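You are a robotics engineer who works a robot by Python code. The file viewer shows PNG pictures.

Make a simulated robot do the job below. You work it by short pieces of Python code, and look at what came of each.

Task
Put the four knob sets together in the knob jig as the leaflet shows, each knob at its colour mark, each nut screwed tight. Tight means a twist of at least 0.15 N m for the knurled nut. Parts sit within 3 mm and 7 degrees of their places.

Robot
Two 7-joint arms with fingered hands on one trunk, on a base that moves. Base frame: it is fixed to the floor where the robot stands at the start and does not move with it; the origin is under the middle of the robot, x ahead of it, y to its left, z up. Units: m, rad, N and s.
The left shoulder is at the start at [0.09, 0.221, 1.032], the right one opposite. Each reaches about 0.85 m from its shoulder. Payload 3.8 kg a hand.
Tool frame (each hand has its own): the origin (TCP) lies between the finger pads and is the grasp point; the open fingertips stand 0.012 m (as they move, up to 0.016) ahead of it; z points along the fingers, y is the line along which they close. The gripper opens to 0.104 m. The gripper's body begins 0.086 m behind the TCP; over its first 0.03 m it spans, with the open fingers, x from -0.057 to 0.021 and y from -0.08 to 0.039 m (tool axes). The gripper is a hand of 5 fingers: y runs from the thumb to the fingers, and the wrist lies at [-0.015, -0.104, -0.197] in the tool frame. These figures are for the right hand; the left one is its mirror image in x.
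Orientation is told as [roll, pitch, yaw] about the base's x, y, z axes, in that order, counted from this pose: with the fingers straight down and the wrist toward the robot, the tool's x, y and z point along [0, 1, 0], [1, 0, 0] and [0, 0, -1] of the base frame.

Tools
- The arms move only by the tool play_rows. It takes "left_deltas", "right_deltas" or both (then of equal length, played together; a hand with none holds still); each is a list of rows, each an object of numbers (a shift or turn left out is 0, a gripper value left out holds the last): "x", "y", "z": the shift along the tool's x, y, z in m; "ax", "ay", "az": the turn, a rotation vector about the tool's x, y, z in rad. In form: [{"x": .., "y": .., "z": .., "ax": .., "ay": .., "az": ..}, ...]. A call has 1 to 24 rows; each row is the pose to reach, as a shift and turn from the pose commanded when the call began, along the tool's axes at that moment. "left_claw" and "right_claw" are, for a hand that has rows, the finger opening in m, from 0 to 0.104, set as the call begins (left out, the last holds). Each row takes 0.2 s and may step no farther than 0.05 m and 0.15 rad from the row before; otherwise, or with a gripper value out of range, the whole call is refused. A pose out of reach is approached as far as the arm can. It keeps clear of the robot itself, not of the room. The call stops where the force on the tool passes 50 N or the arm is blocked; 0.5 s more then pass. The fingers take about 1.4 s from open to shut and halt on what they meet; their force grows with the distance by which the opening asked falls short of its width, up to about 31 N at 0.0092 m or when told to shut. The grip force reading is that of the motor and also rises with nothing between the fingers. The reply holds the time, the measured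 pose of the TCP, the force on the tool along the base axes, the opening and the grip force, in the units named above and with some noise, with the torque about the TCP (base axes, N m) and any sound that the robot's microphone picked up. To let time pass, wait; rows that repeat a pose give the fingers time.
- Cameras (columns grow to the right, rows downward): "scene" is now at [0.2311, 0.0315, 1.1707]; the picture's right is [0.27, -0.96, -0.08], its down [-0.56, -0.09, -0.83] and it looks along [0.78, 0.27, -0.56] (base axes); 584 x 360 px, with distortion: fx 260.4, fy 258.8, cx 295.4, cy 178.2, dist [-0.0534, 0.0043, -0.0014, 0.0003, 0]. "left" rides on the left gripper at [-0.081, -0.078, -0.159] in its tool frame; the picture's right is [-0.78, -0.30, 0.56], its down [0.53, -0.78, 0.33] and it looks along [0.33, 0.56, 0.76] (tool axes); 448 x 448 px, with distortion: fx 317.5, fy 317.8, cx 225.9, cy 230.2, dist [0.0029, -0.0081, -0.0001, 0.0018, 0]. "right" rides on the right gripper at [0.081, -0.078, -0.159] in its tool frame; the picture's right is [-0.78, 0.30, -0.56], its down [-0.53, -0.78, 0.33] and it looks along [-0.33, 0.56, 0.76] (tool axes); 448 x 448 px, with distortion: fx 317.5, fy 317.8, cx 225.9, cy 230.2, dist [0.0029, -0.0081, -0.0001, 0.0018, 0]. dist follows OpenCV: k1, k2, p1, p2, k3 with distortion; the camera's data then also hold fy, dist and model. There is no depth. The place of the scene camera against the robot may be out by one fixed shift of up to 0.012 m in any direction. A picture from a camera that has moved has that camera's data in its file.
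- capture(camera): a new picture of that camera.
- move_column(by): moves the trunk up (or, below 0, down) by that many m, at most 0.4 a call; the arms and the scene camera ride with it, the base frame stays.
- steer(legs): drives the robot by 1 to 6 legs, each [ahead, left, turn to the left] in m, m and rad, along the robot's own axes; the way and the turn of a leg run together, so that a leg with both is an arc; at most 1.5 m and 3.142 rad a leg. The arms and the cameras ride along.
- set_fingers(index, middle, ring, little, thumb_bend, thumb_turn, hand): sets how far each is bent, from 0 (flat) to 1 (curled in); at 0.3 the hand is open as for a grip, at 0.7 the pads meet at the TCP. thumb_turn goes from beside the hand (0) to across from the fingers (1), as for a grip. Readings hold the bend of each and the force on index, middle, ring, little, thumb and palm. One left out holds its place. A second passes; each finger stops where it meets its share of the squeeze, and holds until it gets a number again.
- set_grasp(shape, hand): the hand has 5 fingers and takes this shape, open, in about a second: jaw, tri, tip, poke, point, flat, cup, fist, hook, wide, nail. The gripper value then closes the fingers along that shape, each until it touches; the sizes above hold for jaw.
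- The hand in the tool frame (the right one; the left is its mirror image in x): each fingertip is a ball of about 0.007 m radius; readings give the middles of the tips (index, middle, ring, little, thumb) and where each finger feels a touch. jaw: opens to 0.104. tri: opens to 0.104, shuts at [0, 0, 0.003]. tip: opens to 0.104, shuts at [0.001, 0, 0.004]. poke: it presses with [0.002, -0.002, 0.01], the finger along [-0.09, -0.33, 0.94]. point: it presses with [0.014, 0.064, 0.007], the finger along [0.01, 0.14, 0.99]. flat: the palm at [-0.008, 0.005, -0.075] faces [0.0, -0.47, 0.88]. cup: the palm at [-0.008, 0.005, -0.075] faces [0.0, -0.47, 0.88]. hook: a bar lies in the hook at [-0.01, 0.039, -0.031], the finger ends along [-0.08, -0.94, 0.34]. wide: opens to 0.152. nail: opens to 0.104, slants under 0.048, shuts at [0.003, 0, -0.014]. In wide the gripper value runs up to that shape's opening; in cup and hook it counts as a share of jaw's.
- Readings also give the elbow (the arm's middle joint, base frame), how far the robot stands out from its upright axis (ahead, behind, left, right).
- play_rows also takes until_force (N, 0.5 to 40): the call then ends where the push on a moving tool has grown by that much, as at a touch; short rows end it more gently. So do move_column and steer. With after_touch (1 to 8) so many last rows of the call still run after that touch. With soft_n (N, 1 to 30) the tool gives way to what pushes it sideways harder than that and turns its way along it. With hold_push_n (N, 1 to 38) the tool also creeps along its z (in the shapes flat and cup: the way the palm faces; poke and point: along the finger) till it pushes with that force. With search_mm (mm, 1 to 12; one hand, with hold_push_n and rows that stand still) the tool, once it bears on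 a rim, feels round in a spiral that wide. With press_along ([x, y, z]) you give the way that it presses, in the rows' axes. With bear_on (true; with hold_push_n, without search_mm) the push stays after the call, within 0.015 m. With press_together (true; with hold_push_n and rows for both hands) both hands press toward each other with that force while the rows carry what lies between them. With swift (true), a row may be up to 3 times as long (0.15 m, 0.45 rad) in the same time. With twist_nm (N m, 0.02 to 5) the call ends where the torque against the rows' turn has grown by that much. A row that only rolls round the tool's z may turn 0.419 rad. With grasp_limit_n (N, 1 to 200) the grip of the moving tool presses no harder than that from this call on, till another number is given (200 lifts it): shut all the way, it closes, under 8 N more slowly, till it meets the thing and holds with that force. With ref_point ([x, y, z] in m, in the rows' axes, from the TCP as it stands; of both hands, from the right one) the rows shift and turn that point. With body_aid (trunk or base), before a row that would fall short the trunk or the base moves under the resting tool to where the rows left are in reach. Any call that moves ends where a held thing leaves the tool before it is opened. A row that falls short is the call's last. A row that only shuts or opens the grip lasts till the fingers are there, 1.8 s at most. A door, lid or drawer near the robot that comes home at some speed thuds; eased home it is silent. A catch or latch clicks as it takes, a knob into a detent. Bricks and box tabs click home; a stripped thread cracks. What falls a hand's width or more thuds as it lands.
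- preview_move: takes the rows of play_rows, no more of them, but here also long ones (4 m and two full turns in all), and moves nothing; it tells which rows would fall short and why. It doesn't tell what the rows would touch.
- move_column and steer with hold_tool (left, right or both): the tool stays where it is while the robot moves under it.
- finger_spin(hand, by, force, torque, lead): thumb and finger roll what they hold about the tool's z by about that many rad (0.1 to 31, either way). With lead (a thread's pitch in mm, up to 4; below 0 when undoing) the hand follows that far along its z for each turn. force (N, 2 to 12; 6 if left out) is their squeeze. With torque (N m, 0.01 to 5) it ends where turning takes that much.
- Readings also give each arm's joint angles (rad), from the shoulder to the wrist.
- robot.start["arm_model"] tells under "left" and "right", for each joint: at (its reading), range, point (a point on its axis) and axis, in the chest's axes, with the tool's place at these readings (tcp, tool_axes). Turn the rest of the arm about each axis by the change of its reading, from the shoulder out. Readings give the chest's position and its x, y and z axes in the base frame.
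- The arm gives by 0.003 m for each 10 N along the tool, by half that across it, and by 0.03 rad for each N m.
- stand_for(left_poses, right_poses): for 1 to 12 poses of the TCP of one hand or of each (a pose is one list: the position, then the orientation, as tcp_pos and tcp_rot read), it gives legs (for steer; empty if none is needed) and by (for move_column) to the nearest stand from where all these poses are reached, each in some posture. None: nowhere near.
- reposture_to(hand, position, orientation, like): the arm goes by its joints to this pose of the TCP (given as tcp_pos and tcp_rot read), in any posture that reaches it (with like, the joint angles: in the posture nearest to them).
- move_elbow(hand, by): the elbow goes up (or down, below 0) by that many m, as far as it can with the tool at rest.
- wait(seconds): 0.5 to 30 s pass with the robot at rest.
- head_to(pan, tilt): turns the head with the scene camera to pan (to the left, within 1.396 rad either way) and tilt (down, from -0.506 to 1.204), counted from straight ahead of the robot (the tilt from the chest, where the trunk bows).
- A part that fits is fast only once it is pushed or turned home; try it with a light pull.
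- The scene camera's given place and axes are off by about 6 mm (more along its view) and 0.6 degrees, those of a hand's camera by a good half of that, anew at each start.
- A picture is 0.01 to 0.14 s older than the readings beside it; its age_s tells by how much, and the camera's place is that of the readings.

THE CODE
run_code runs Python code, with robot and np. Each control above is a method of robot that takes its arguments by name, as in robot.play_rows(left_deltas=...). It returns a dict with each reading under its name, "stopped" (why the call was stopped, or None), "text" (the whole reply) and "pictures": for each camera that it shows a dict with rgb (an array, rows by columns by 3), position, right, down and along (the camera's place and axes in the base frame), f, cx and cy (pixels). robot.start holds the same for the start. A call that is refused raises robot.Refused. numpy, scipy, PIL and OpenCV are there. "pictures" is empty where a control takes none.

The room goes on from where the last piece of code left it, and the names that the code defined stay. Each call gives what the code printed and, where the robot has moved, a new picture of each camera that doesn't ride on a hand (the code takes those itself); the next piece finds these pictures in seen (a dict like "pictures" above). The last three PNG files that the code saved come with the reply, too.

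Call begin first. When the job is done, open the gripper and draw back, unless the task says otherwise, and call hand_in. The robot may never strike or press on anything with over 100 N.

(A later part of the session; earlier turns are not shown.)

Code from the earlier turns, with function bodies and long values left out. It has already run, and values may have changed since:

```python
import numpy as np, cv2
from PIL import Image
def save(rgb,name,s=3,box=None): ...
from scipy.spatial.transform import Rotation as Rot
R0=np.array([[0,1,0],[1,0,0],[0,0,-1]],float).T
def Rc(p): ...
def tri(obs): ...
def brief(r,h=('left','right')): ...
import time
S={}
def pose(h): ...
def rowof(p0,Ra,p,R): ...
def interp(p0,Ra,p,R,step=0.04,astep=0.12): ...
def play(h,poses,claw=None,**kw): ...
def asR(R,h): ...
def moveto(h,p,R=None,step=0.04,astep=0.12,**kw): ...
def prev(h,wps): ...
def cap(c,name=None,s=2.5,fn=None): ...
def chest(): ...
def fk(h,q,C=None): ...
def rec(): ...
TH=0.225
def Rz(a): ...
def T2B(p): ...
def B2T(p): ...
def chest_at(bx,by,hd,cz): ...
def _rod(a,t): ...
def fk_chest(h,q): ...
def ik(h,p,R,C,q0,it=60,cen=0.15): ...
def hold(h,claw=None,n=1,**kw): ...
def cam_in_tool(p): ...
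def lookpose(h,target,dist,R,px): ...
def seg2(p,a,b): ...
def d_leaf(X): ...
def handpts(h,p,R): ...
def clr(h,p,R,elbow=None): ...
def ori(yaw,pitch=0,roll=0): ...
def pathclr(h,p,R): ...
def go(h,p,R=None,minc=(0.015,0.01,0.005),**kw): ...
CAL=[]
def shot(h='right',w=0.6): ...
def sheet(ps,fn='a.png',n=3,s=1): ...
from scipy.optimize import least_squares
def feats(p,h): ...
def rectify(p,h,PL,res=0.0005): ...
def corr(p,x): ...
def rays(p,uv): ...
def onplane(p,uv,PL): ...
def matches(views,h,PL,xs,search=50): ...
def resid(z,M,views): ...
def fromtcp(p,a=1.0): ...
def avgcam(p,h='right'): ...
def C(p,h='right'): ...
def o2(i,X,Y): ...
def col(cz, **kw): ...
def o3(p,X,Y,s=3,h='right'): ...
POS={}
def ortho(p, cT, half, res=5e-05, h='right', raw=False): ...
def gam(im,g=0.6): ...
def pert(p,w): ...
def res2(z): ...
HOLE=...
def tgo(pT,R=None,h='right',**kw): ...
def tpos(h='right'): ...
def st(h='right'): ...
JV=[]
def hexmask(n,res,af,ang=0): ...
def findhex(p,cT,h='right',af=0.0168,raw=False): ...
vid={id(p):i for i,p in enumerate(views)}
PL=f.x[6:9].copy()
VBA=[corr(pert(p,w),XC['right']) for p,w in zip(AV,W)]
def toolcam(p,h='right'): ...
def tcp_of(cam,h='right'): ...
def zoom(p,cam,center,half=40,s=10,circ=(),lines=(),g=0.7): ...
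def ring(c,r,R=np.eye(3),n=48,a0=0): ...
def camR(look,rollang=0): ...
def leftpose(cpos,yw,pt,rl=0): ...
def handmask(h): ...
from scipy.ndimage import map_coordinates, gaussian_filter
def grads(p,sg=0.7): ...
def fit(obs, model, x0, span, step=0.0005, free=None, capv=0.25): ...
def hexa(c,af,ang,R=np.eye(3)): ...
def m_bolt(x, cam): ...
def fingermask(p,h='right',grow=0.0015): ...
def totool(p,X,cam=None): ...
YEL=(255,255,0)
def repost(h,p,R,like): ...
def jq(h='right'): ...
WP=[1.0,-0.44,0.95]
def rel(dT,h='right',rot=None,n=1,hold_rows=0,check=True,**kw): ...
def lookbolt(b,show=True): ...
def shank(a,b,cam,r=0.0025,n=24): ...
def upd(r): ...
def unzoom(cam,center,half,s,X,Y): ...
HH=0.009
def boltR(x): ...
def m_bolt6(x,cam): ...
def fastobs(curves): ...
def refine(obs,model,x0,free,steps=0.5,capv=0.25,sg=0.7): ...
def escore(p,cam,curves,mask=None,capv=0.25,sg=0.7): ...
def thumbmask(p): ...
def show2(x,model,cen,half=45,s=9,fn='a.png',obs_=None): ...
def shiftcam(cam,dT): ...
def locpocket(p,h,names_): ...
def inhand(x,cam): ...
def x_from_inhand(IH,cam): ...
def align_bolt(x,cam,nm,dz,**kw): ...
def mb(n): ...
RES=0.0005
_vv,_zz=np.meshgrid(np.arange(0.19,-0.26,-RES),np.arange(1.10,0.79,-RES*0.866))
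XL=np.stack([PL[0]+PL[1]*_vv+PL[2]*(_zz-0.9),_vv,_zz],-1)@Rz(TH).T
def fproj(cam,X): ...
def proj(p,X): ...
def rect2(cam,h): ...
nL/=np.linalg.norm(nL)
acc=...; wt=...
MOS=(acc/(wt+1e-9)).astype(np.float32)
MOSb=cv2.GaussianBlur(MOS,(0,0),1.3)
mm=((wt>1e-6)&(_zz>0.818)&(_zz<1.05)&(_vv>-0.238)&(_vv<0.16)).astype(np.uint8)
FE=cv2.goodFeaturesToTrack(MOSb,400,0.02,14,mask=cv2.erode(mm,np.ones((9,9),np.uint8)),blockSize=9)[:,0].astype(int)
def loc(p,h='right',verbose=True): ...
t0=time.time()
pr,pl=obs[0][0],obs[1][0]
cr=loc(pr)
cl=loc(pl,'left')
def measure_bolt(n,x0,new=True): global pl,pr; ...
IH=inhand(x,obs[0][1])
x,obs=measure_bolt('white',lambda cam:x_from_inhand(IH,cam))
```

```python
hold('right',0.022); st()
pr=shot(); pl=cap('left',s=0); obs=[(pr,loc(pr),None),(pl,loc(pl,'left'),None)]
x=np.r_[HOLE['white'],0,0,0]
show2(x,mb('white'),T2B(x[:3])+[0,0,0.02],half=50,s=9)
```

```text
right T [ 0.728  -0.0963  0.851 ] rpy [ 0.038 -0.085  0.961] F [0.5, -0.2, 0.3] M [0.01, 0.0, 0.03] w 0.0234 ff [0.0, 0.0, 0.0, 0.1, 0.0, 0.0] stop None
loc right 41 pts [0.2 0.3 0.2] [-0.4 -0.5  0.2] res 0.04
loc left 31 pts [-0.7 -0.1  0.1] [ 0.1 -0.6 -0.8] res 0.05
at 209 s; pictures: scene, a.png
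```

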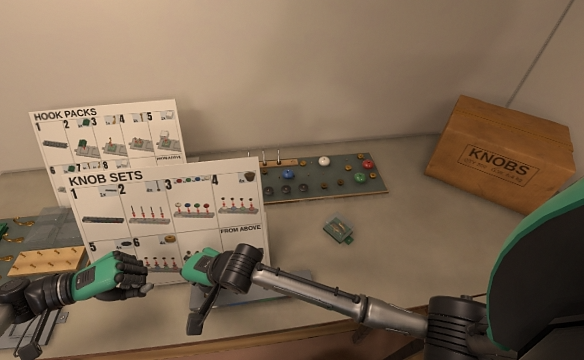

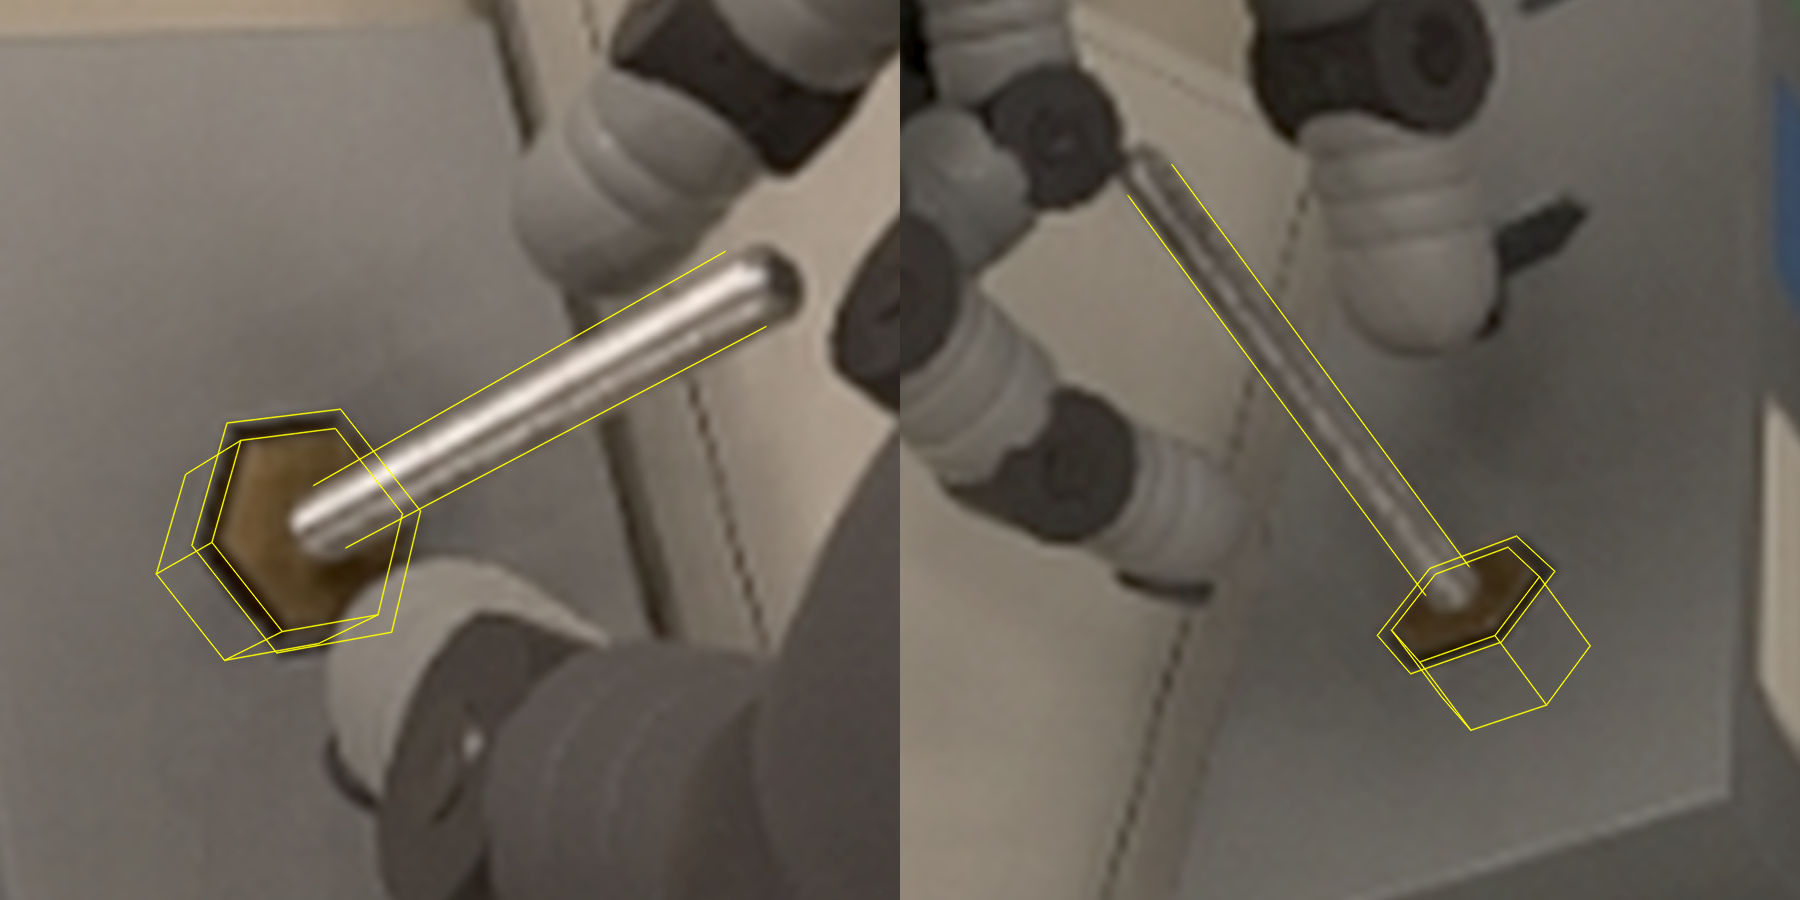

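```python
def leave_jig(z=0.945):
    rel([0,0,z-tpos()[2]],n=8)
    tgo([0.75,-0.37,0.95],ori(0.9))
def to_tray(c=0.15):
    tgo(WP,ori(0.9)); col(c,hold_tool='both')
    if S['right_joint angles'][1]>1.35: jq(); raise Exception('posture')
def to_jig():
    tgo(WP,ori(0.9),step=0.03); col(0.42,hold_tool='both')
    tgo([0.76,-0.38,0.95],ori(0.9),step=0.03)
    if S['right_joint angles'][1]>1.4: jq(); raise Exception('posture')
def toolrel(d,**kw):
    return rel(B2T(pose('right')[1]@np.array(d)),**kw)
def around_bolt(name,gp=(-0.0003,-0.0003)):
    b=POS[name]; R=ori(0.9)
    tgo([1.10,min(-0.33,b[1]-0.04),0.94],R); go('right',T2B([b[0],b[1],0.905])-R@np.array([*gp,0]),R)
    print(clr('right',*pose('right'),S['right_elbow']))
    p,cam,x,tl=lookbolt(b); d=B2T(R@np.array([tl[0]-gp[0],tl[1]-gp[1],0]))
    rel([d[0],d[1],0.853-tpos()[2]],n=6,until_force=4)
    for i in range(3):
        p,cam,x,tl=lookbolt(b); e=tl[:2]-gp
        if abs(e[0])<0.0004 and abs(e[1])<0.0008: break
        toolrel([e[0],e[1],0])
    st(); jq()
    return p,cam,x
leave_jig(); to_tray(); jq(); jq('left')
p,cam,x=around_bolt('b3')
Image.fromarray(zoom(p,cam,T2B([x[0],x[1],0.85]),half=55,s=7,lines=[(L,YEL) for L in m_bolt(x,cam)])).save('a.png')
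```

```text
q [0.887, 1.143, -0.159, 1.751, 1.471, -1.515, -0.276] elbow [ 0.6924 -0.6594  0.9814]
  q [0.668, 1.262, -0.572, 1.99, 2.628, -1.042, -1.463] elbow [0.3661 0.2684 0.9793]
(0.11, np.float64(0.033), np.float64(0.09))
bolt [ 1.16   -0.3096  0.8213] 0.163 tool [-2.1684  0.094  82.4998] [0.0, 0.0186, 0.004] [0.0005, -0.0192, 0.0032]
bolt [ 1.1596 -0.3083  0.8213] 0.158 tool [ 0.9708 -0.9622 31.9292] [0.0, 0.0186, 0.004] [0.0005, -0.0192, 0.0032]
bolt [ 1.1614 -0.3085  0.8213] 0.16 tool [-0.2349  0.578  32.7385] [0.0, 0.0186, 0.004] [0.0005, -0.0192, 0.0032]
bolt [ 1.1601 -0.3086  0.8213] 0.153 tool [-0.4006 -0.9234 32.4293] [0.0, 0.0186, 0.004] [0.0005, -0.0192, 0.0032]
right T [ 1.1596 -0.3075  0.8539] rpy [0.002 0.    0.898] F [-0.2, -0.6, 0.0] M [-0.01, 0.04, -0.02] w 0.0234 ff [0.1, 0.0, 0.1, 0.1, 0.0, 0.0] stop None
  q [1.395, 0.513, -0.559, 0.857, 1.089, -1.3, -0.564] elbow [ 0.7943 -0.4854  0.9812]
at 227 s; pictures: scene, a.png
```

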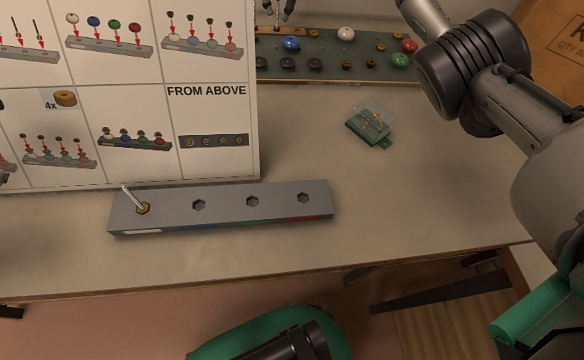

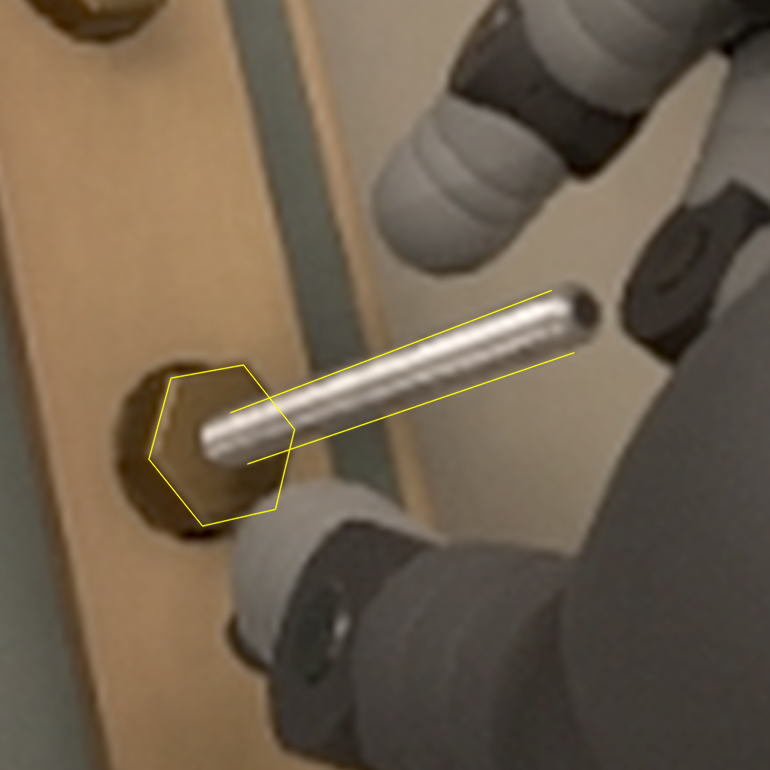

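```python
def touches():
    l=[l for l in S['text'].split('\n') if l.startswith('right_touch')]; print('  ',l[0] if l else 'no touch',S['right_fingertips'][0],S['right_fingertips'][4])
def held(f=2.0):
    F=S['right_finger forces']
    if min(F[0],F[4])<f: st(); raise Exception('not held')
IH0=None
def pick_bolt():
    hold('right',0.0,n=1,grasp_limit_n=7); hold('right',n=3); st(); touches(); held()
    rel([0,0,0.012],n=3); rel([0,0,0.085],n=8); held(); touches()
    return shot()
def bolt_to(nm):
    to_jig(); held()
    tgo([*HOLE[nm][:2],0.945],ori(0.9),step=0.03); tgo([*HOLE[nm][:2],0.885],ori(0.9),step=0.02); held(); touches()
IHs=(np.array([0.0012,-0.0022,0.0305]),IH[1])
p1=pick_bolt()
bolt_to('blue')
x,obs=measure_bolt('blue',lambda cam:x_from_inhand(IHs,cam))
show2(x,mb('blue'),T2B(x[:3])+[0,0,0.015],half=50,s=8)
```

```text
right T [ 1.1596 -0.3075  0.8539] rpy [0.002 0.    0.898] F [0.7, -0.1, 0.4] M [0.0, -0.03, 0.04] w 0.0023 ff [5.8, 0.0, 0.0, 0.0, 5.9, 0.0] stop None
   right_touch: [[0.0029, 0.0022, 0.004], -, -, -, [0.0014, -0.0032, 0.0031]] [0.0019, 0.0058, 0.0045] [0.0001, -0.0081, 0.0026]
   right_touch: [[0.0023, 0.0024, 0.0042], -, -, -, [0.0024, -0.0029, 0.0024]] [0.0019, 0.0058, 0.0045] [0.0006, -0.0079, 0.0036]
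   right_touch: [[0.0006, 0.0019, 0.0039], -, -, -, [0.0002, -0.0029, 0.0035]] [0.0007, 0.0072, 0.0038] [0.0001, -0.0084, 0.0032]
loc right 69 pts [ 0.1 -0.4 -0.6] [-0.4  0.1  0.1] res 0.04
loc left 40 pts [ 0.3 -0.1  0.2] [ 0.7 -0.8  0.3] res 0.06
head bottom - pocket mm [-5.   0.8 25.8] tilt,spin [-0.061  0.016 -0.121] spins [-0.128 -0.098 -0.075] [0.1   0.097 0.098]
at 246 s; pictures: scene, a.png
```

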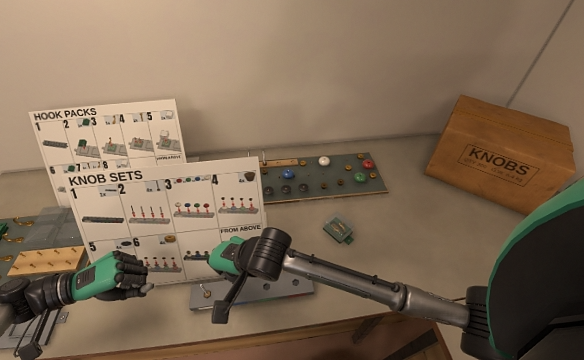

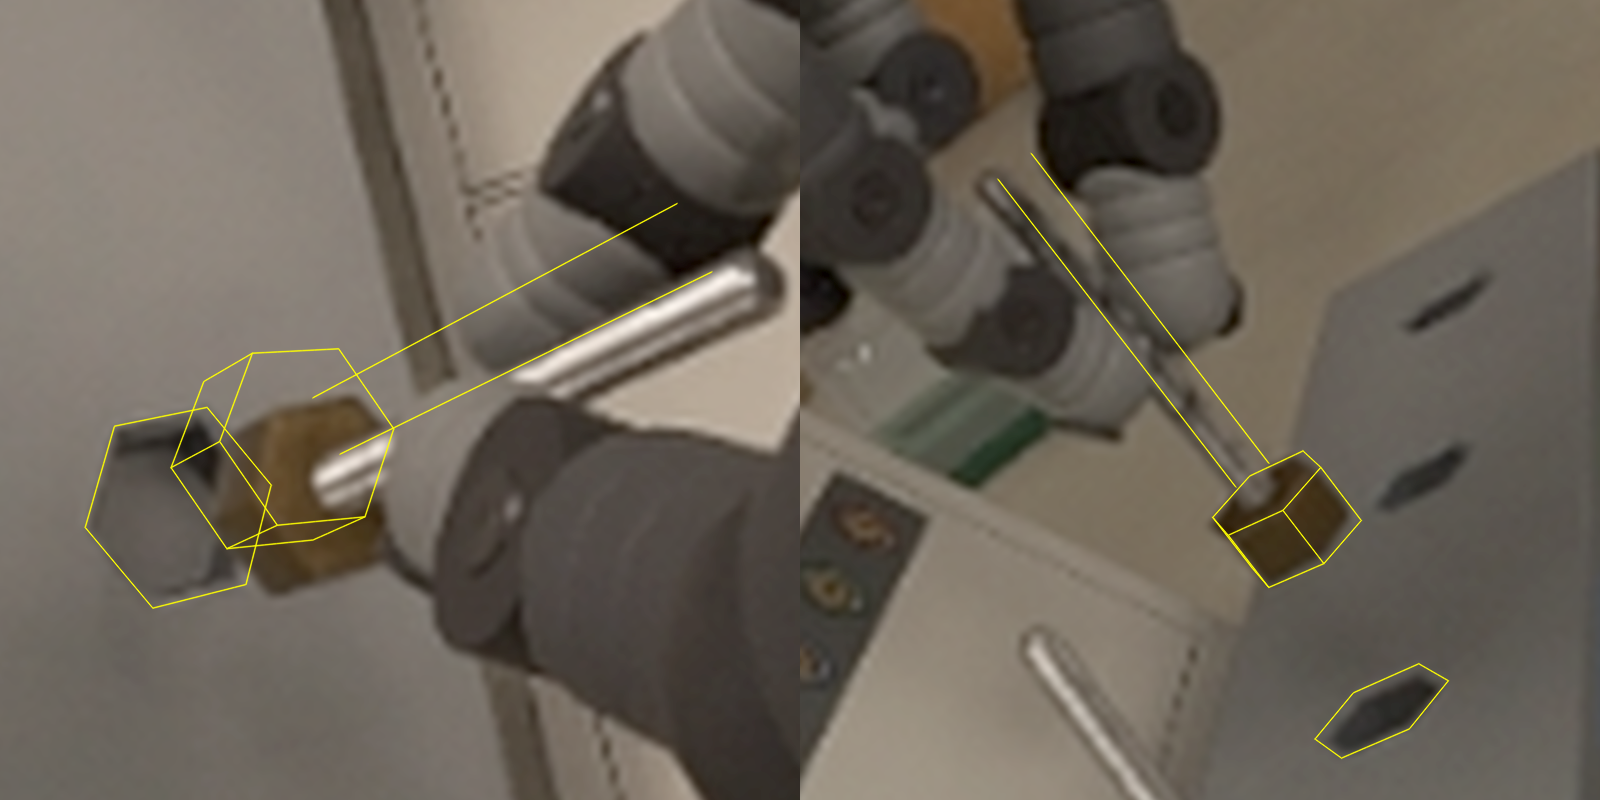

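```python
cen=T2B(x[:3])+[0,0,0.015]; cr,cl=obs[0][1],obs[1][1]
def manual_bolt(cen,half,s,a,b,c,d):
    cr,cl=obs[0][1],obs[1][1]
    A,e1=tri([(cr,*unzoom(cr,cen,half,s,*a)),(cl,*unzoom(cl,cen,half,s,*c))]); B,e2=tri([(cr,*unzoom(cr,cen,half,s,*b)),(cl,*unzoom(cl,cen,half,s,*d))])
    dd=B2T(B-A)/np.linalg.norm(B-A); print(e1,e2,np.linalg.norm(B-A)); return np.r_[B2T(A),-dd[1]/30,dd[0]/30,0]
xm=manual_bolt(cen,50,8,(337,487),(757,287),(455,492),(193,188)); print(xm)
def measure_bolt(n,x0,new=True,wide=False):
    global pr,pl
    if new: pr=shot(w=0.5); pl=cap('left',s=0)
    cr=loc(pr); cl=loc(pl,'left')
    obs=[(pr,cr,thumbmask(pr)),(pl,cl,None)]
    if callable(x0): x0=x0(cr)
    if wide:
        rng=np.random.default_rng(1); c=[]
        for k in range(1500):
            y=np.array(x0)+rng.normal(size=6)*[.0017,.0017,.0008,.0012,.0012,.0004]; c.append((sum(escore(p,cc,m_bolt6(y,cc),m,0.15,1.2) for p,cc,m in obs),y))
        c.sort(key=lambda a:-a[0]); c=[refine(obs,m_bolt6,y,[0,1,2,3,4,5]) for _,y in c[:6]]; x0=max(c,key=lambda a:a[1])[0]
    res=[]
    for sp in(-0.08,0,0.08):
        y=np.array(x0); y[5]+=sp/100; y=refine(obs,m_bolt6,y,[0,1,2],sg=0.7,steps=0.6)[0]; res.append(refine(obs,m_bolt6,y,[0,1,2,3,4,5]))
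    sc=np.array([r[1] for r in res]); w=np.exp((sc-sc.max())/0.001); x=(np.array([r[0] for r in res])*w[:,None]).sum(0)/w.sum()
    bot=x[:3]-B2T(boltR(x)[:,2])*HH
    print('head bottom - pocket mm',np.round((bot-HOLE[n])*1000,1),'tilt,spin',np.round(x[3:]*[30,30,100],3),'spins',np.round([r[0][5]*100 for r in res],3),np.round(sc,3))
    return x,obs
xw,obs=measure_bolt('blue',lambda cam:x_from_inhand(IHs,cam),new=False,wide=True)
x,obs=measure_bolt('blue',xm,new=False); print(inhand(x,obs[0][1]))
show2(x,mb('blue'),T2B(x[:3])+[0,0,0.015],half=50,s=8)
```

```text
[0.0003, 0.0003] [0.0001, 0.0001] 0.053602681292365825
[ 0.7244 -0.1685  0.8547 -0.0025  0.0023  0.    ]
head bottom - pocket mm [-2.2 -3.4 24.4] tilt,spin [-0.052 -0.021 -0.03 ] spins [-0.044 -0.042  0.018] [0.119 0.119 0.119]
head bottom - pocket mm [-3.  -3.4 24.7] tilt,spin [-0.07  0.07  0.01] spins [-0.055  0.02   0.026] [0.125 0.126 0.126]
(array([ 0.0002, -0.0034,  0.0307]), array([[-0.7767,  0.6297, -0.0116],
       [ 0.6261,  0.774 ,  0.0949],
       [ 0.0687,  0.0664, -0.9954]]))
at 246 s; pictures: a.png
```

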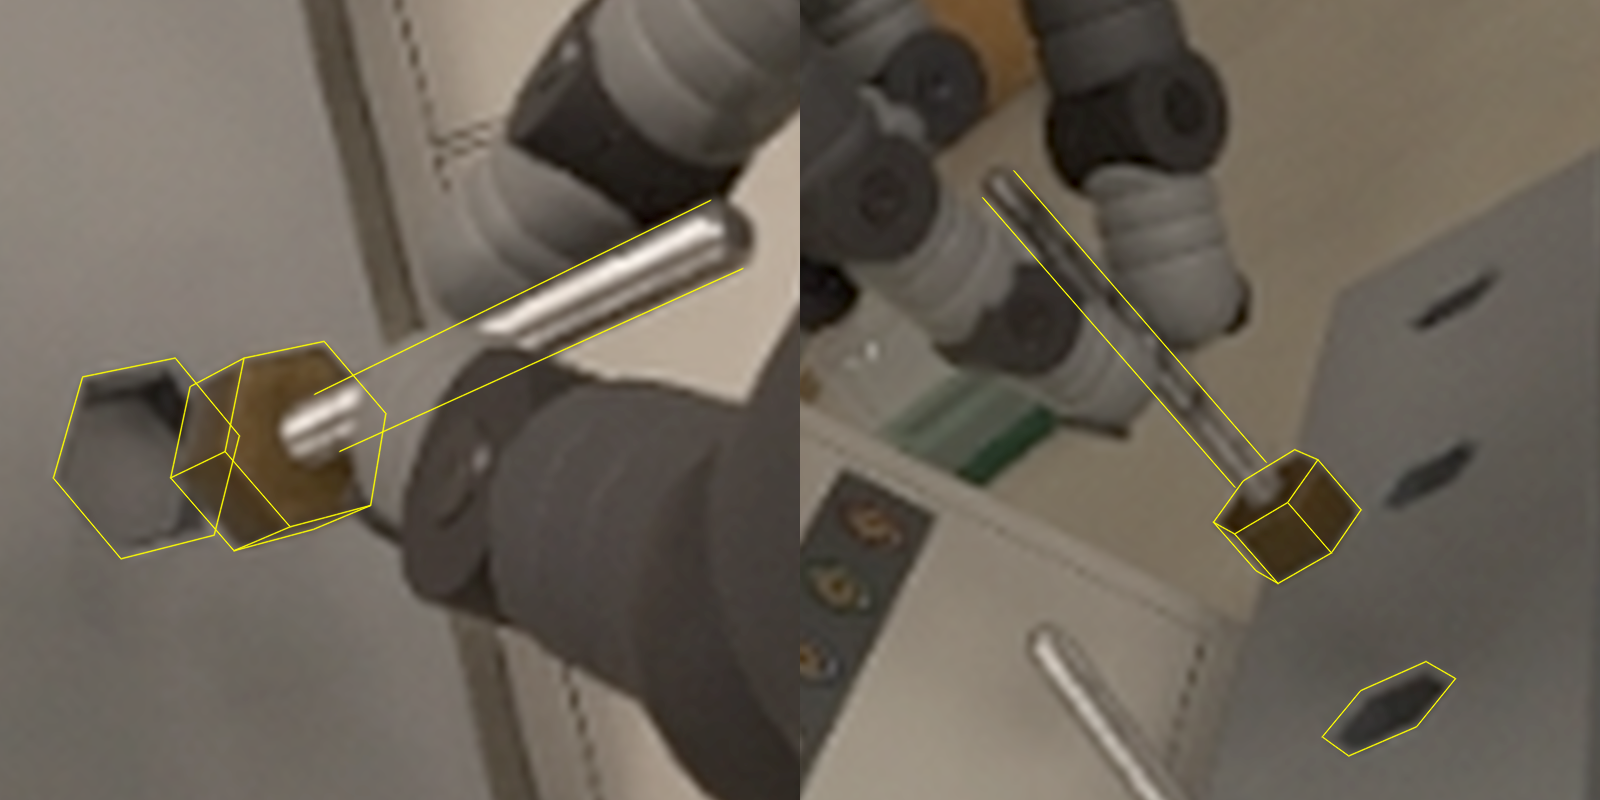

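```python
IHs=inhand(x,obs[0][1])
def center_bolt(nm,x,obs):
    for it,dz in enumerate((0.008,0.004,0.004,0.004)):
        IH=inhand(x,obs[0][1])
        align_bolt(x,obs[0][1],nm,dz,n=3); held()
        x,obs=measure_bolt(nm,lambda cam:x_from_inhand(IH,cam))
        bot=x[:3]-B2T(boltR(x)[:,2])*HH
        if it and np.abs((bot-HOLE[nm])[:2]).max()<0.0007: break
    return x,obs,bot-HOLE[nm]
def seat_bolt(nm,x,obs,e):
    r=rel([-e[0]*0.7,-e[1]*0.7,-e[2]-0.0075],n=11,until_force=2.0); st(); touches()
    pr=shot(); pl=cap('left',s=0); return [(pr,loc(pr),None),(pl,loc(pl,'left'),None)]
def play(h,poses,claw=None,**kw):
    while poses:
        p0,Ra=pose(h); ch=poses[:24]; poses=poses[24:]
        a={h+'_deltas':[rowof(p0,Ra,p,R) for p,R in ch]}
        if claw is not None: a[h+'_claw']=claw
        r=upd(robot.play_rows(**a,**kw))
        if r['stopped']: break
    return r
def st(h='right'):
    p,R=pose(h); e=Rot.from_matrix(Rz(-TH)@R@R0.T).as_euler('xyz')
    print(h,'T',B2T(p),'rpy',np.round(e,3),'F',np.round(B2T(S[h+'_force']),1),'M',S[h+'_moment'],'w',S[h+'_width'],'ff',S[h+'_finger forces'])
x,obs,e=center_bolt('blue',x,obs)
show2(x,mb('blue'),T2B(x[:3])+[0,0,0.015],half=45,s=7)
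if np.abs(e[:2]).max()<0.0009:
    obs=seat_bolt('blue',x,obs,e)
    show2(np.r_[HOLE['blue']+[0,0,0.0015],0,0,0],mb('blue'),T2B(HOLE['blue'])+[0,0,0.02],half=45,s=7,fn='b.png')
```

```text
loc right 74 pts [ 0.1 -0.3  0.1] [0.7 0.4 0.1] res 0.03
loc left 39 pts [ 0.3 -0.1  0.2] [ 0.7 -0.5 -0.1] res 0.05
head bottom - pocket mm [-0.6 -0.   8.3] tilt,spin [0.001 0.003 0.043] spins [0.017 0.035 0.089] [0.111 0.111 0.111]
loc right 68 pts [-1.1 -0.1  0.6] [-0.5 -0.7  0.5] res 0.04
loc left 39 pts [0.3 0.2 0.3] [ 0.7 -0.6 -0.1] res 0.05
head bottom - pocket mm [0.7 0.  2.6] tilt,spin [-0.001  0.001 -0.025] spins [-0.104  0.007  0.074] [0.104 0.104 0.103]
loc right 68 pts [ 0.5 -0.3  0.7] [ 0.3 -0.2 -0.3] res 0.03
loc left 39 pts [0.3 0.2 0.2] [ 0.7 -0.6 -0.1] res 0.05
head bottom - pocket mm [0.1 0.  3.4] tilt,spin [-0.003 -0.001 -0.004] spins [-0.019  0.01   0.014] [0.104 0.104 0.104]
right T [ 0.7257 -0.1641  0.8544] rpy [-0.017 -0.099  0.881] F [ 0.1  1.1 -0.2] M [0.03, -0.03, -0.01] w 0.0014 ff [2.5, 0.0, 0.1, 0.0, 2.4, 0.1]
   right_touch: [[-0.0003, 0.0009, 0.0036], -, -, -, [-0.0002, -0.0029, 0.0026]] [0.0022, 0.0066, 0.0039] [0.0007, -0.0091, 0.0034]
loc right 59 pts [-0.3 -0.9 -0.1] [-0.4  0.2  0.2] res 0.03
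loc left 38 pts [0.3 0.2 0.3] [ 0.7 -0.8  0.1] res 0.06
at 254 s; pictures: scene, a.png, b.png
```

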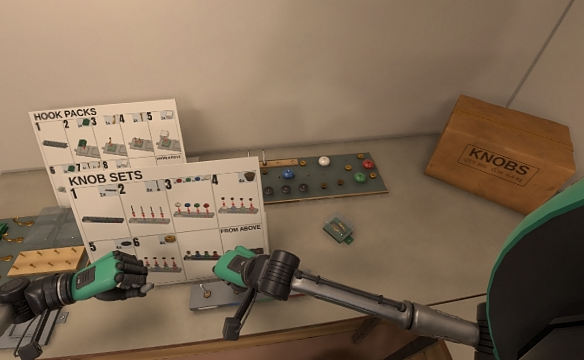

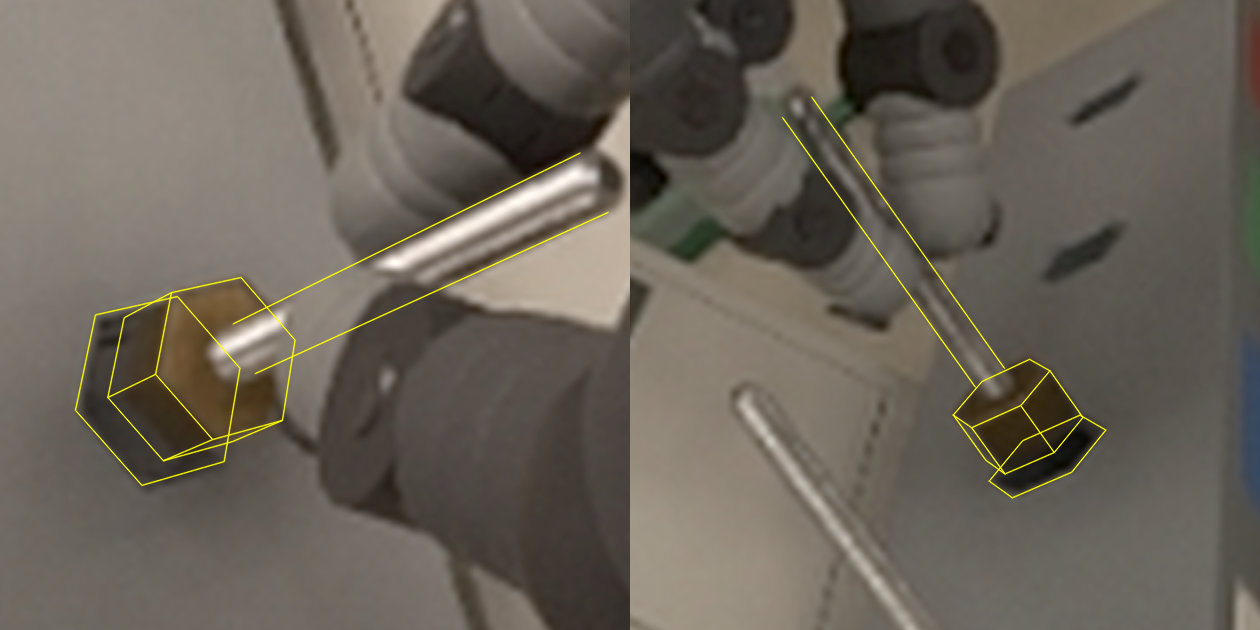

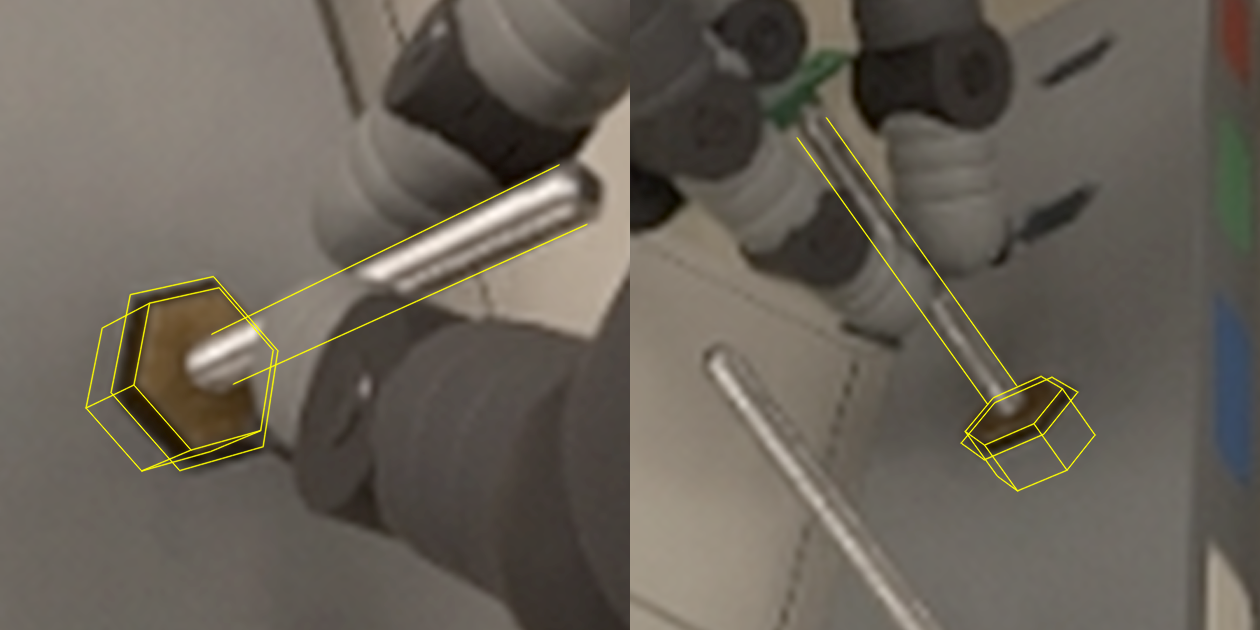

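```python
hold('right',0.022); leave_jig(); to_tray()
p,cam,x=around_bolt('b2')
Image.fromarray(zoom(p,cam,T2B([x[0],x[1],0.85]),half=55,s=5,lines=[(L,YEL) for L in m_bolt(x,cam)])).save('b.png')
tl=totool(p,T2B(x))
assert abs(tl[0])<0.0012 and abs(tl[1])<0.0018
def held(f=1.2):
    F=S['right_finger forces']
    if min(F[0],F[4])<f: st(); raise Exception('not held')
p1=pick_bolt()
bolt_to('green'); st()
x,obs=measure_bolt('green',lambda cam:x_from_inhand(IHs,cam),wide=True); print(inhand(x,obs[0][1]))
show2(x,mb('green'),T2B(x[:3])+[0,0,0.015],half=45,s=8)
```

```text
(0.095, np.float64(0.031), np.float64(0.09))
bolt [ 1.1613 -0.2588  0.8213] 0.161 tool [-0.0802 -1.494  82.5705] [-0.0003, 0.0177, 0.0034] [0.001, -0.019, 0.0034]
bolt [ 1.1609 -0.2598  0.8213] 0.151 tool [ 0.1007 -0.5695 31.2399] [-0.0003, 0.0177, 0.0034] [0.001, -0.019, 0.0034]
bolt [ 1.1606 -0.2585  0.8213] 0.156 tool [-0.0766  0.6985 31.8381] [-0.0003, 0.0177, 0.0034] [0.001, -0.019, 0.0034]
bolt [ 1.1613 -0.2587  0.8213] 0.149 tool [-1.5502 -0.0655 32.2998] [-0.0003, 0.0177, 0.0034] [0.001, -0.019, 0.0034]
right T [ 1.1609 -0.2572  0.8535] rpy [ 0.002 -0.006  0.899] F [0.3 0.  0.8] M [-0.02, -0.01, -0.01] w 0.0201 ff [0.0, 0.0, 0.0, 0.0, 0.0, 0.0]
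  q [1.433, 0.428, -0.613, 0.806, 1.065, -1.251, -0.51] elbow [ 0.8    -0.4601  0.9875]
Traceback (most recent call last):
  File "code56", line 6, in <module>
    assert abs(tl[0])<0.0012 and abs(tl[1])<0.0018
           ^^^^^^^^^^^^^^^^^^^^^^^^^^^^^^^^^^^^^^^
AssertionError
at 274 s; pictures: scene, b.png
```

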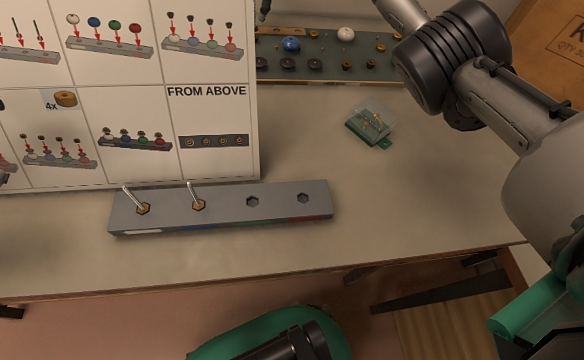

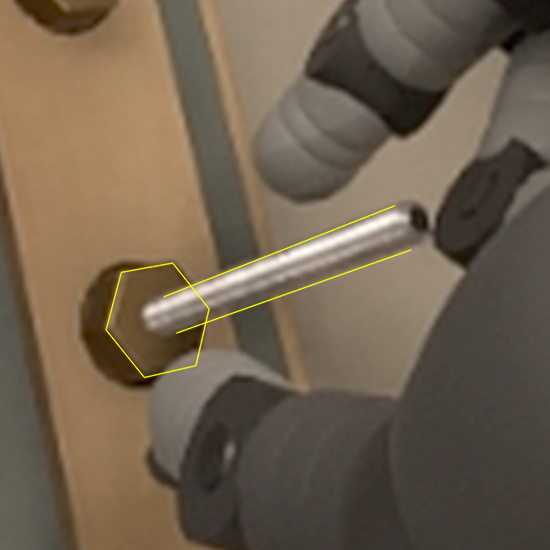

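```python
def held(f=1.2):
    F=S['right_finger forces']
    if min(F[0],F[4])<f: st(); raise Exception('not held')
def trim_bolt(b,gp=(0.0001,-0.0003)):
    for i in range(6):
        p,cam,x,tl=lookbolt(b); e=tl[:2]-gp
        if abs(e[0])<0.0006 and abs(e[1])<0.0011: return p,cam,x
        toolrel([e[0],e[1],0])
    raise Exception('not centred')
def around_bolt(name,gp=(0.0001,-0.0003)):
    b=POS[name]; R=ori(0.9)
    tgo([1.10,min(-0.30,b[1]-0.04),0.94],R); go('right',T2B([b[0],b[1],0.905])-R@np.array([*gp,0]),R)
    print(clr('right',*pose('right'),S['right_elbow']))
    p,cam,x,tl=lookbolt(b); d=B2T(R@np.array([tl[0]-gp[0],tl[1]-gp[1],0]))
    rel([d[0],d[1],0.853-tpos()[2]],n=6,until_force=4)
    return trim_bolt(b,gp)
p,cam,x=trim_bolt(POS['b2'])
p1=pick_bolt()
bolt_to('green'); st()
x,obs=measure_bolt('green',lambda cam:x_from_inhand(IHs,cam),wide=True); print(inhand(x,obs[0][1]))
show2(x,mb('green'),T2B(x[:3])+[0,0,0.015],half=45,s=8)
```

```text
bolt [ 1.1608 -0.2581  0.8213] 0.156 tool [ 0.0473 -0.4459 32.3587] [-0.0003, 0.0177, 0.0034] [0.001, -0.019, 0.0034]
right T [ 1.1608 -0.2574  0.8536] rpy [ 0.003 -0.009  0.898] F [-0.  -0.1  0.6] M [-0.01, -0.02, 0.04] w 0.0 ff [0.0, 0.1, 0.0, 0.1, 0.0, 0.0]
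   no touch [0.0019, 0.0009, 0.0025] [0.0, -0.0061, 0.0017]
right T [ 1.1608 -0.2574  0.8536] rpy [ 0.003 -0.009  0.898] F [-0.  -0.1  0.6] M [-0.01, -0.02, 0.04] w 0.0 ff [0.0, 0.1, 0.0, 0.1, 0.0, 0.0]
Traceback (most recent call last):
  File "code57", line 19, in <module>
    p1=pick_bolt()
  File "code53", line 9, in pick_bolt
    hold('right',0.0,n=1,grasp_limit_n=7); hold('right',n=3); st(); touches(); held()
                                                                               ~~~~^^
  File "code57", line 4, in held
    if min(F[0],F[4])<f: st(); raise Exception('not held')
                               ^^^^^^^^^^^^^^^^^^^^^^^^^^^
Exception: not held
at 277 s; pictures: scene
```

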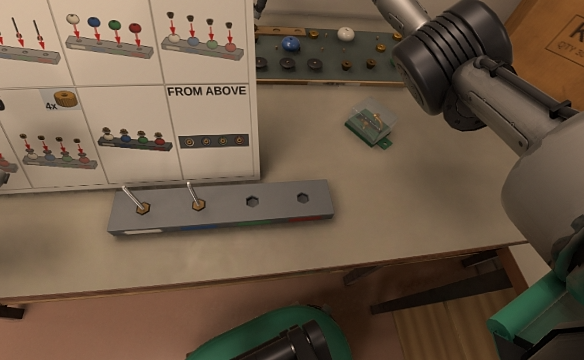

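```python
p=shot(); cam=C(p); save(gam(p['rgb'],0.8),'a.png',2.5)
Image.fromarray(zoom(p,cam,T2B([*POS['b2'][:2],0.84]),half=70,s=7)).save('b.png')
```

```text
at 278 s; pictures: scene, a.png, b.png
```

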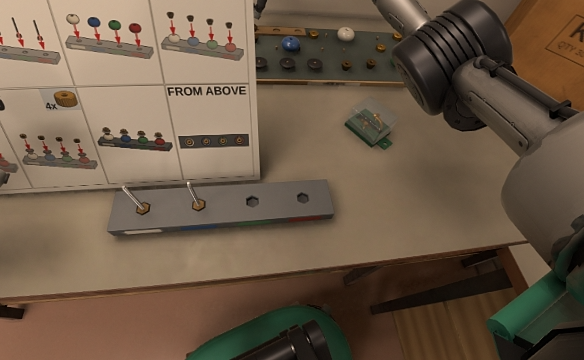

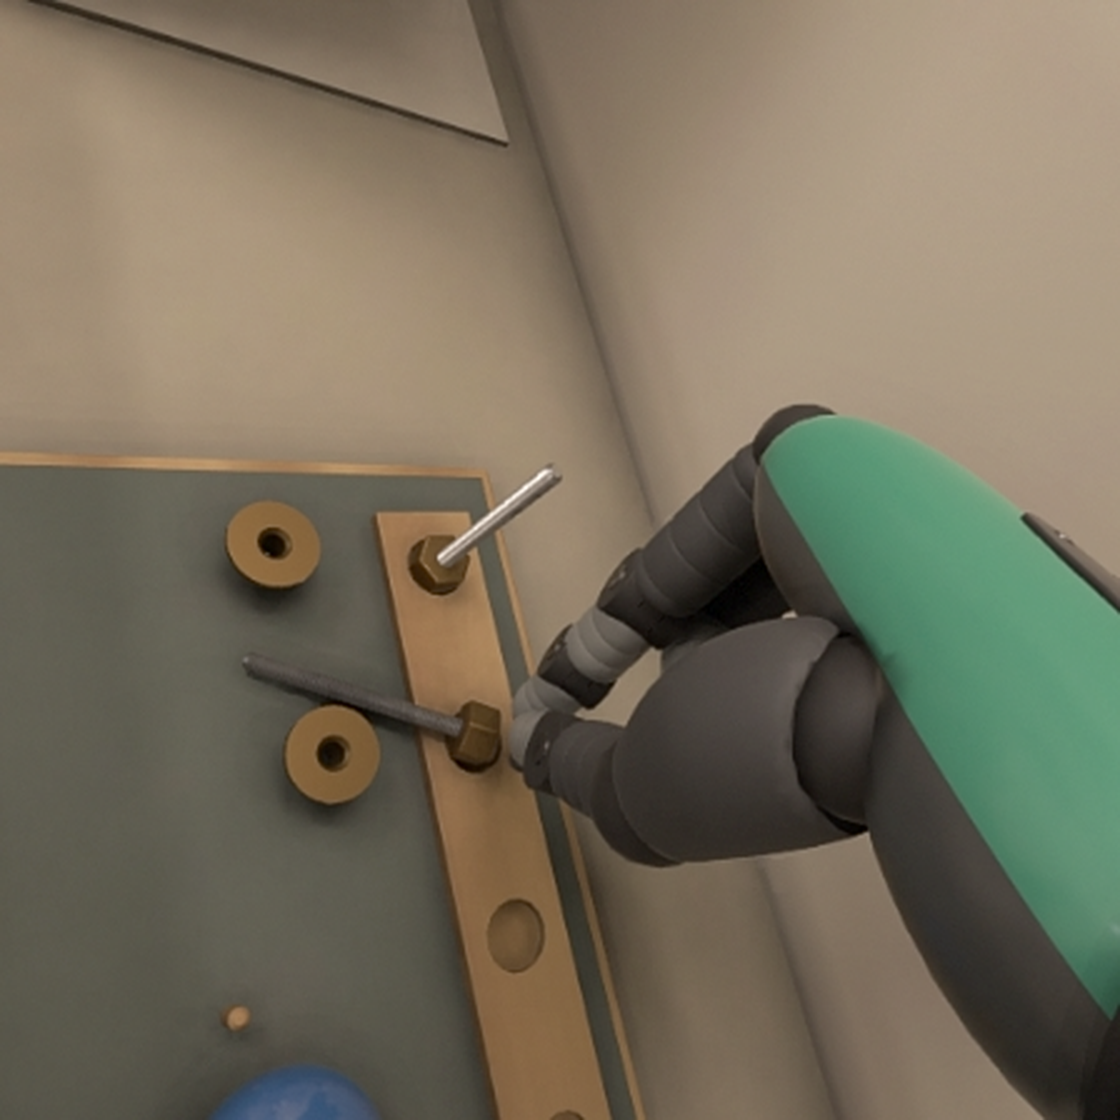

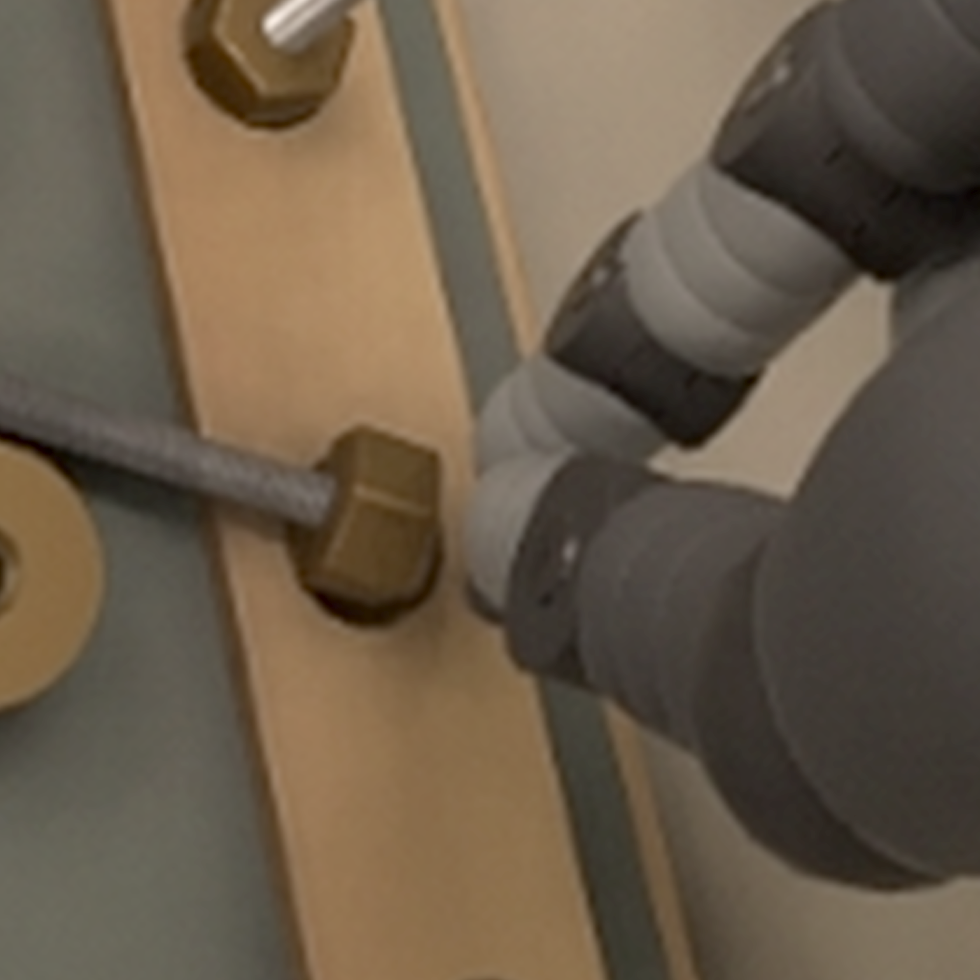

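```python
rel([0,0,0.045],n=4); hold('right',0.02)
FV=[]
for pT,o in(([1.13,-0.27,0.90],ori(0.9,0.2)),([1.12,-0.29,0.90],ori(1.4,0.05)),([1.10,-0.29,0.90],ori(0.5,0.1,0.1))):
    tgo(pT,o); FV.append(shot()); print(clr('right',*pose('right'),S['right_elbow']))
cen=T2B([1.135,-0.245,0.817])
sheet([zoom(q,C(q),cen,half=70,s=4.5) for q in FV],n=3)
```

```text
(0.081, np.float64(0.055), np.float64(0.083))
(0.109, np.float64(0.074), np.float64(0.084))
(0.065, np.float64(0.09), np.float64(0.083))
at 286 s; pictures: scene, a.png
```

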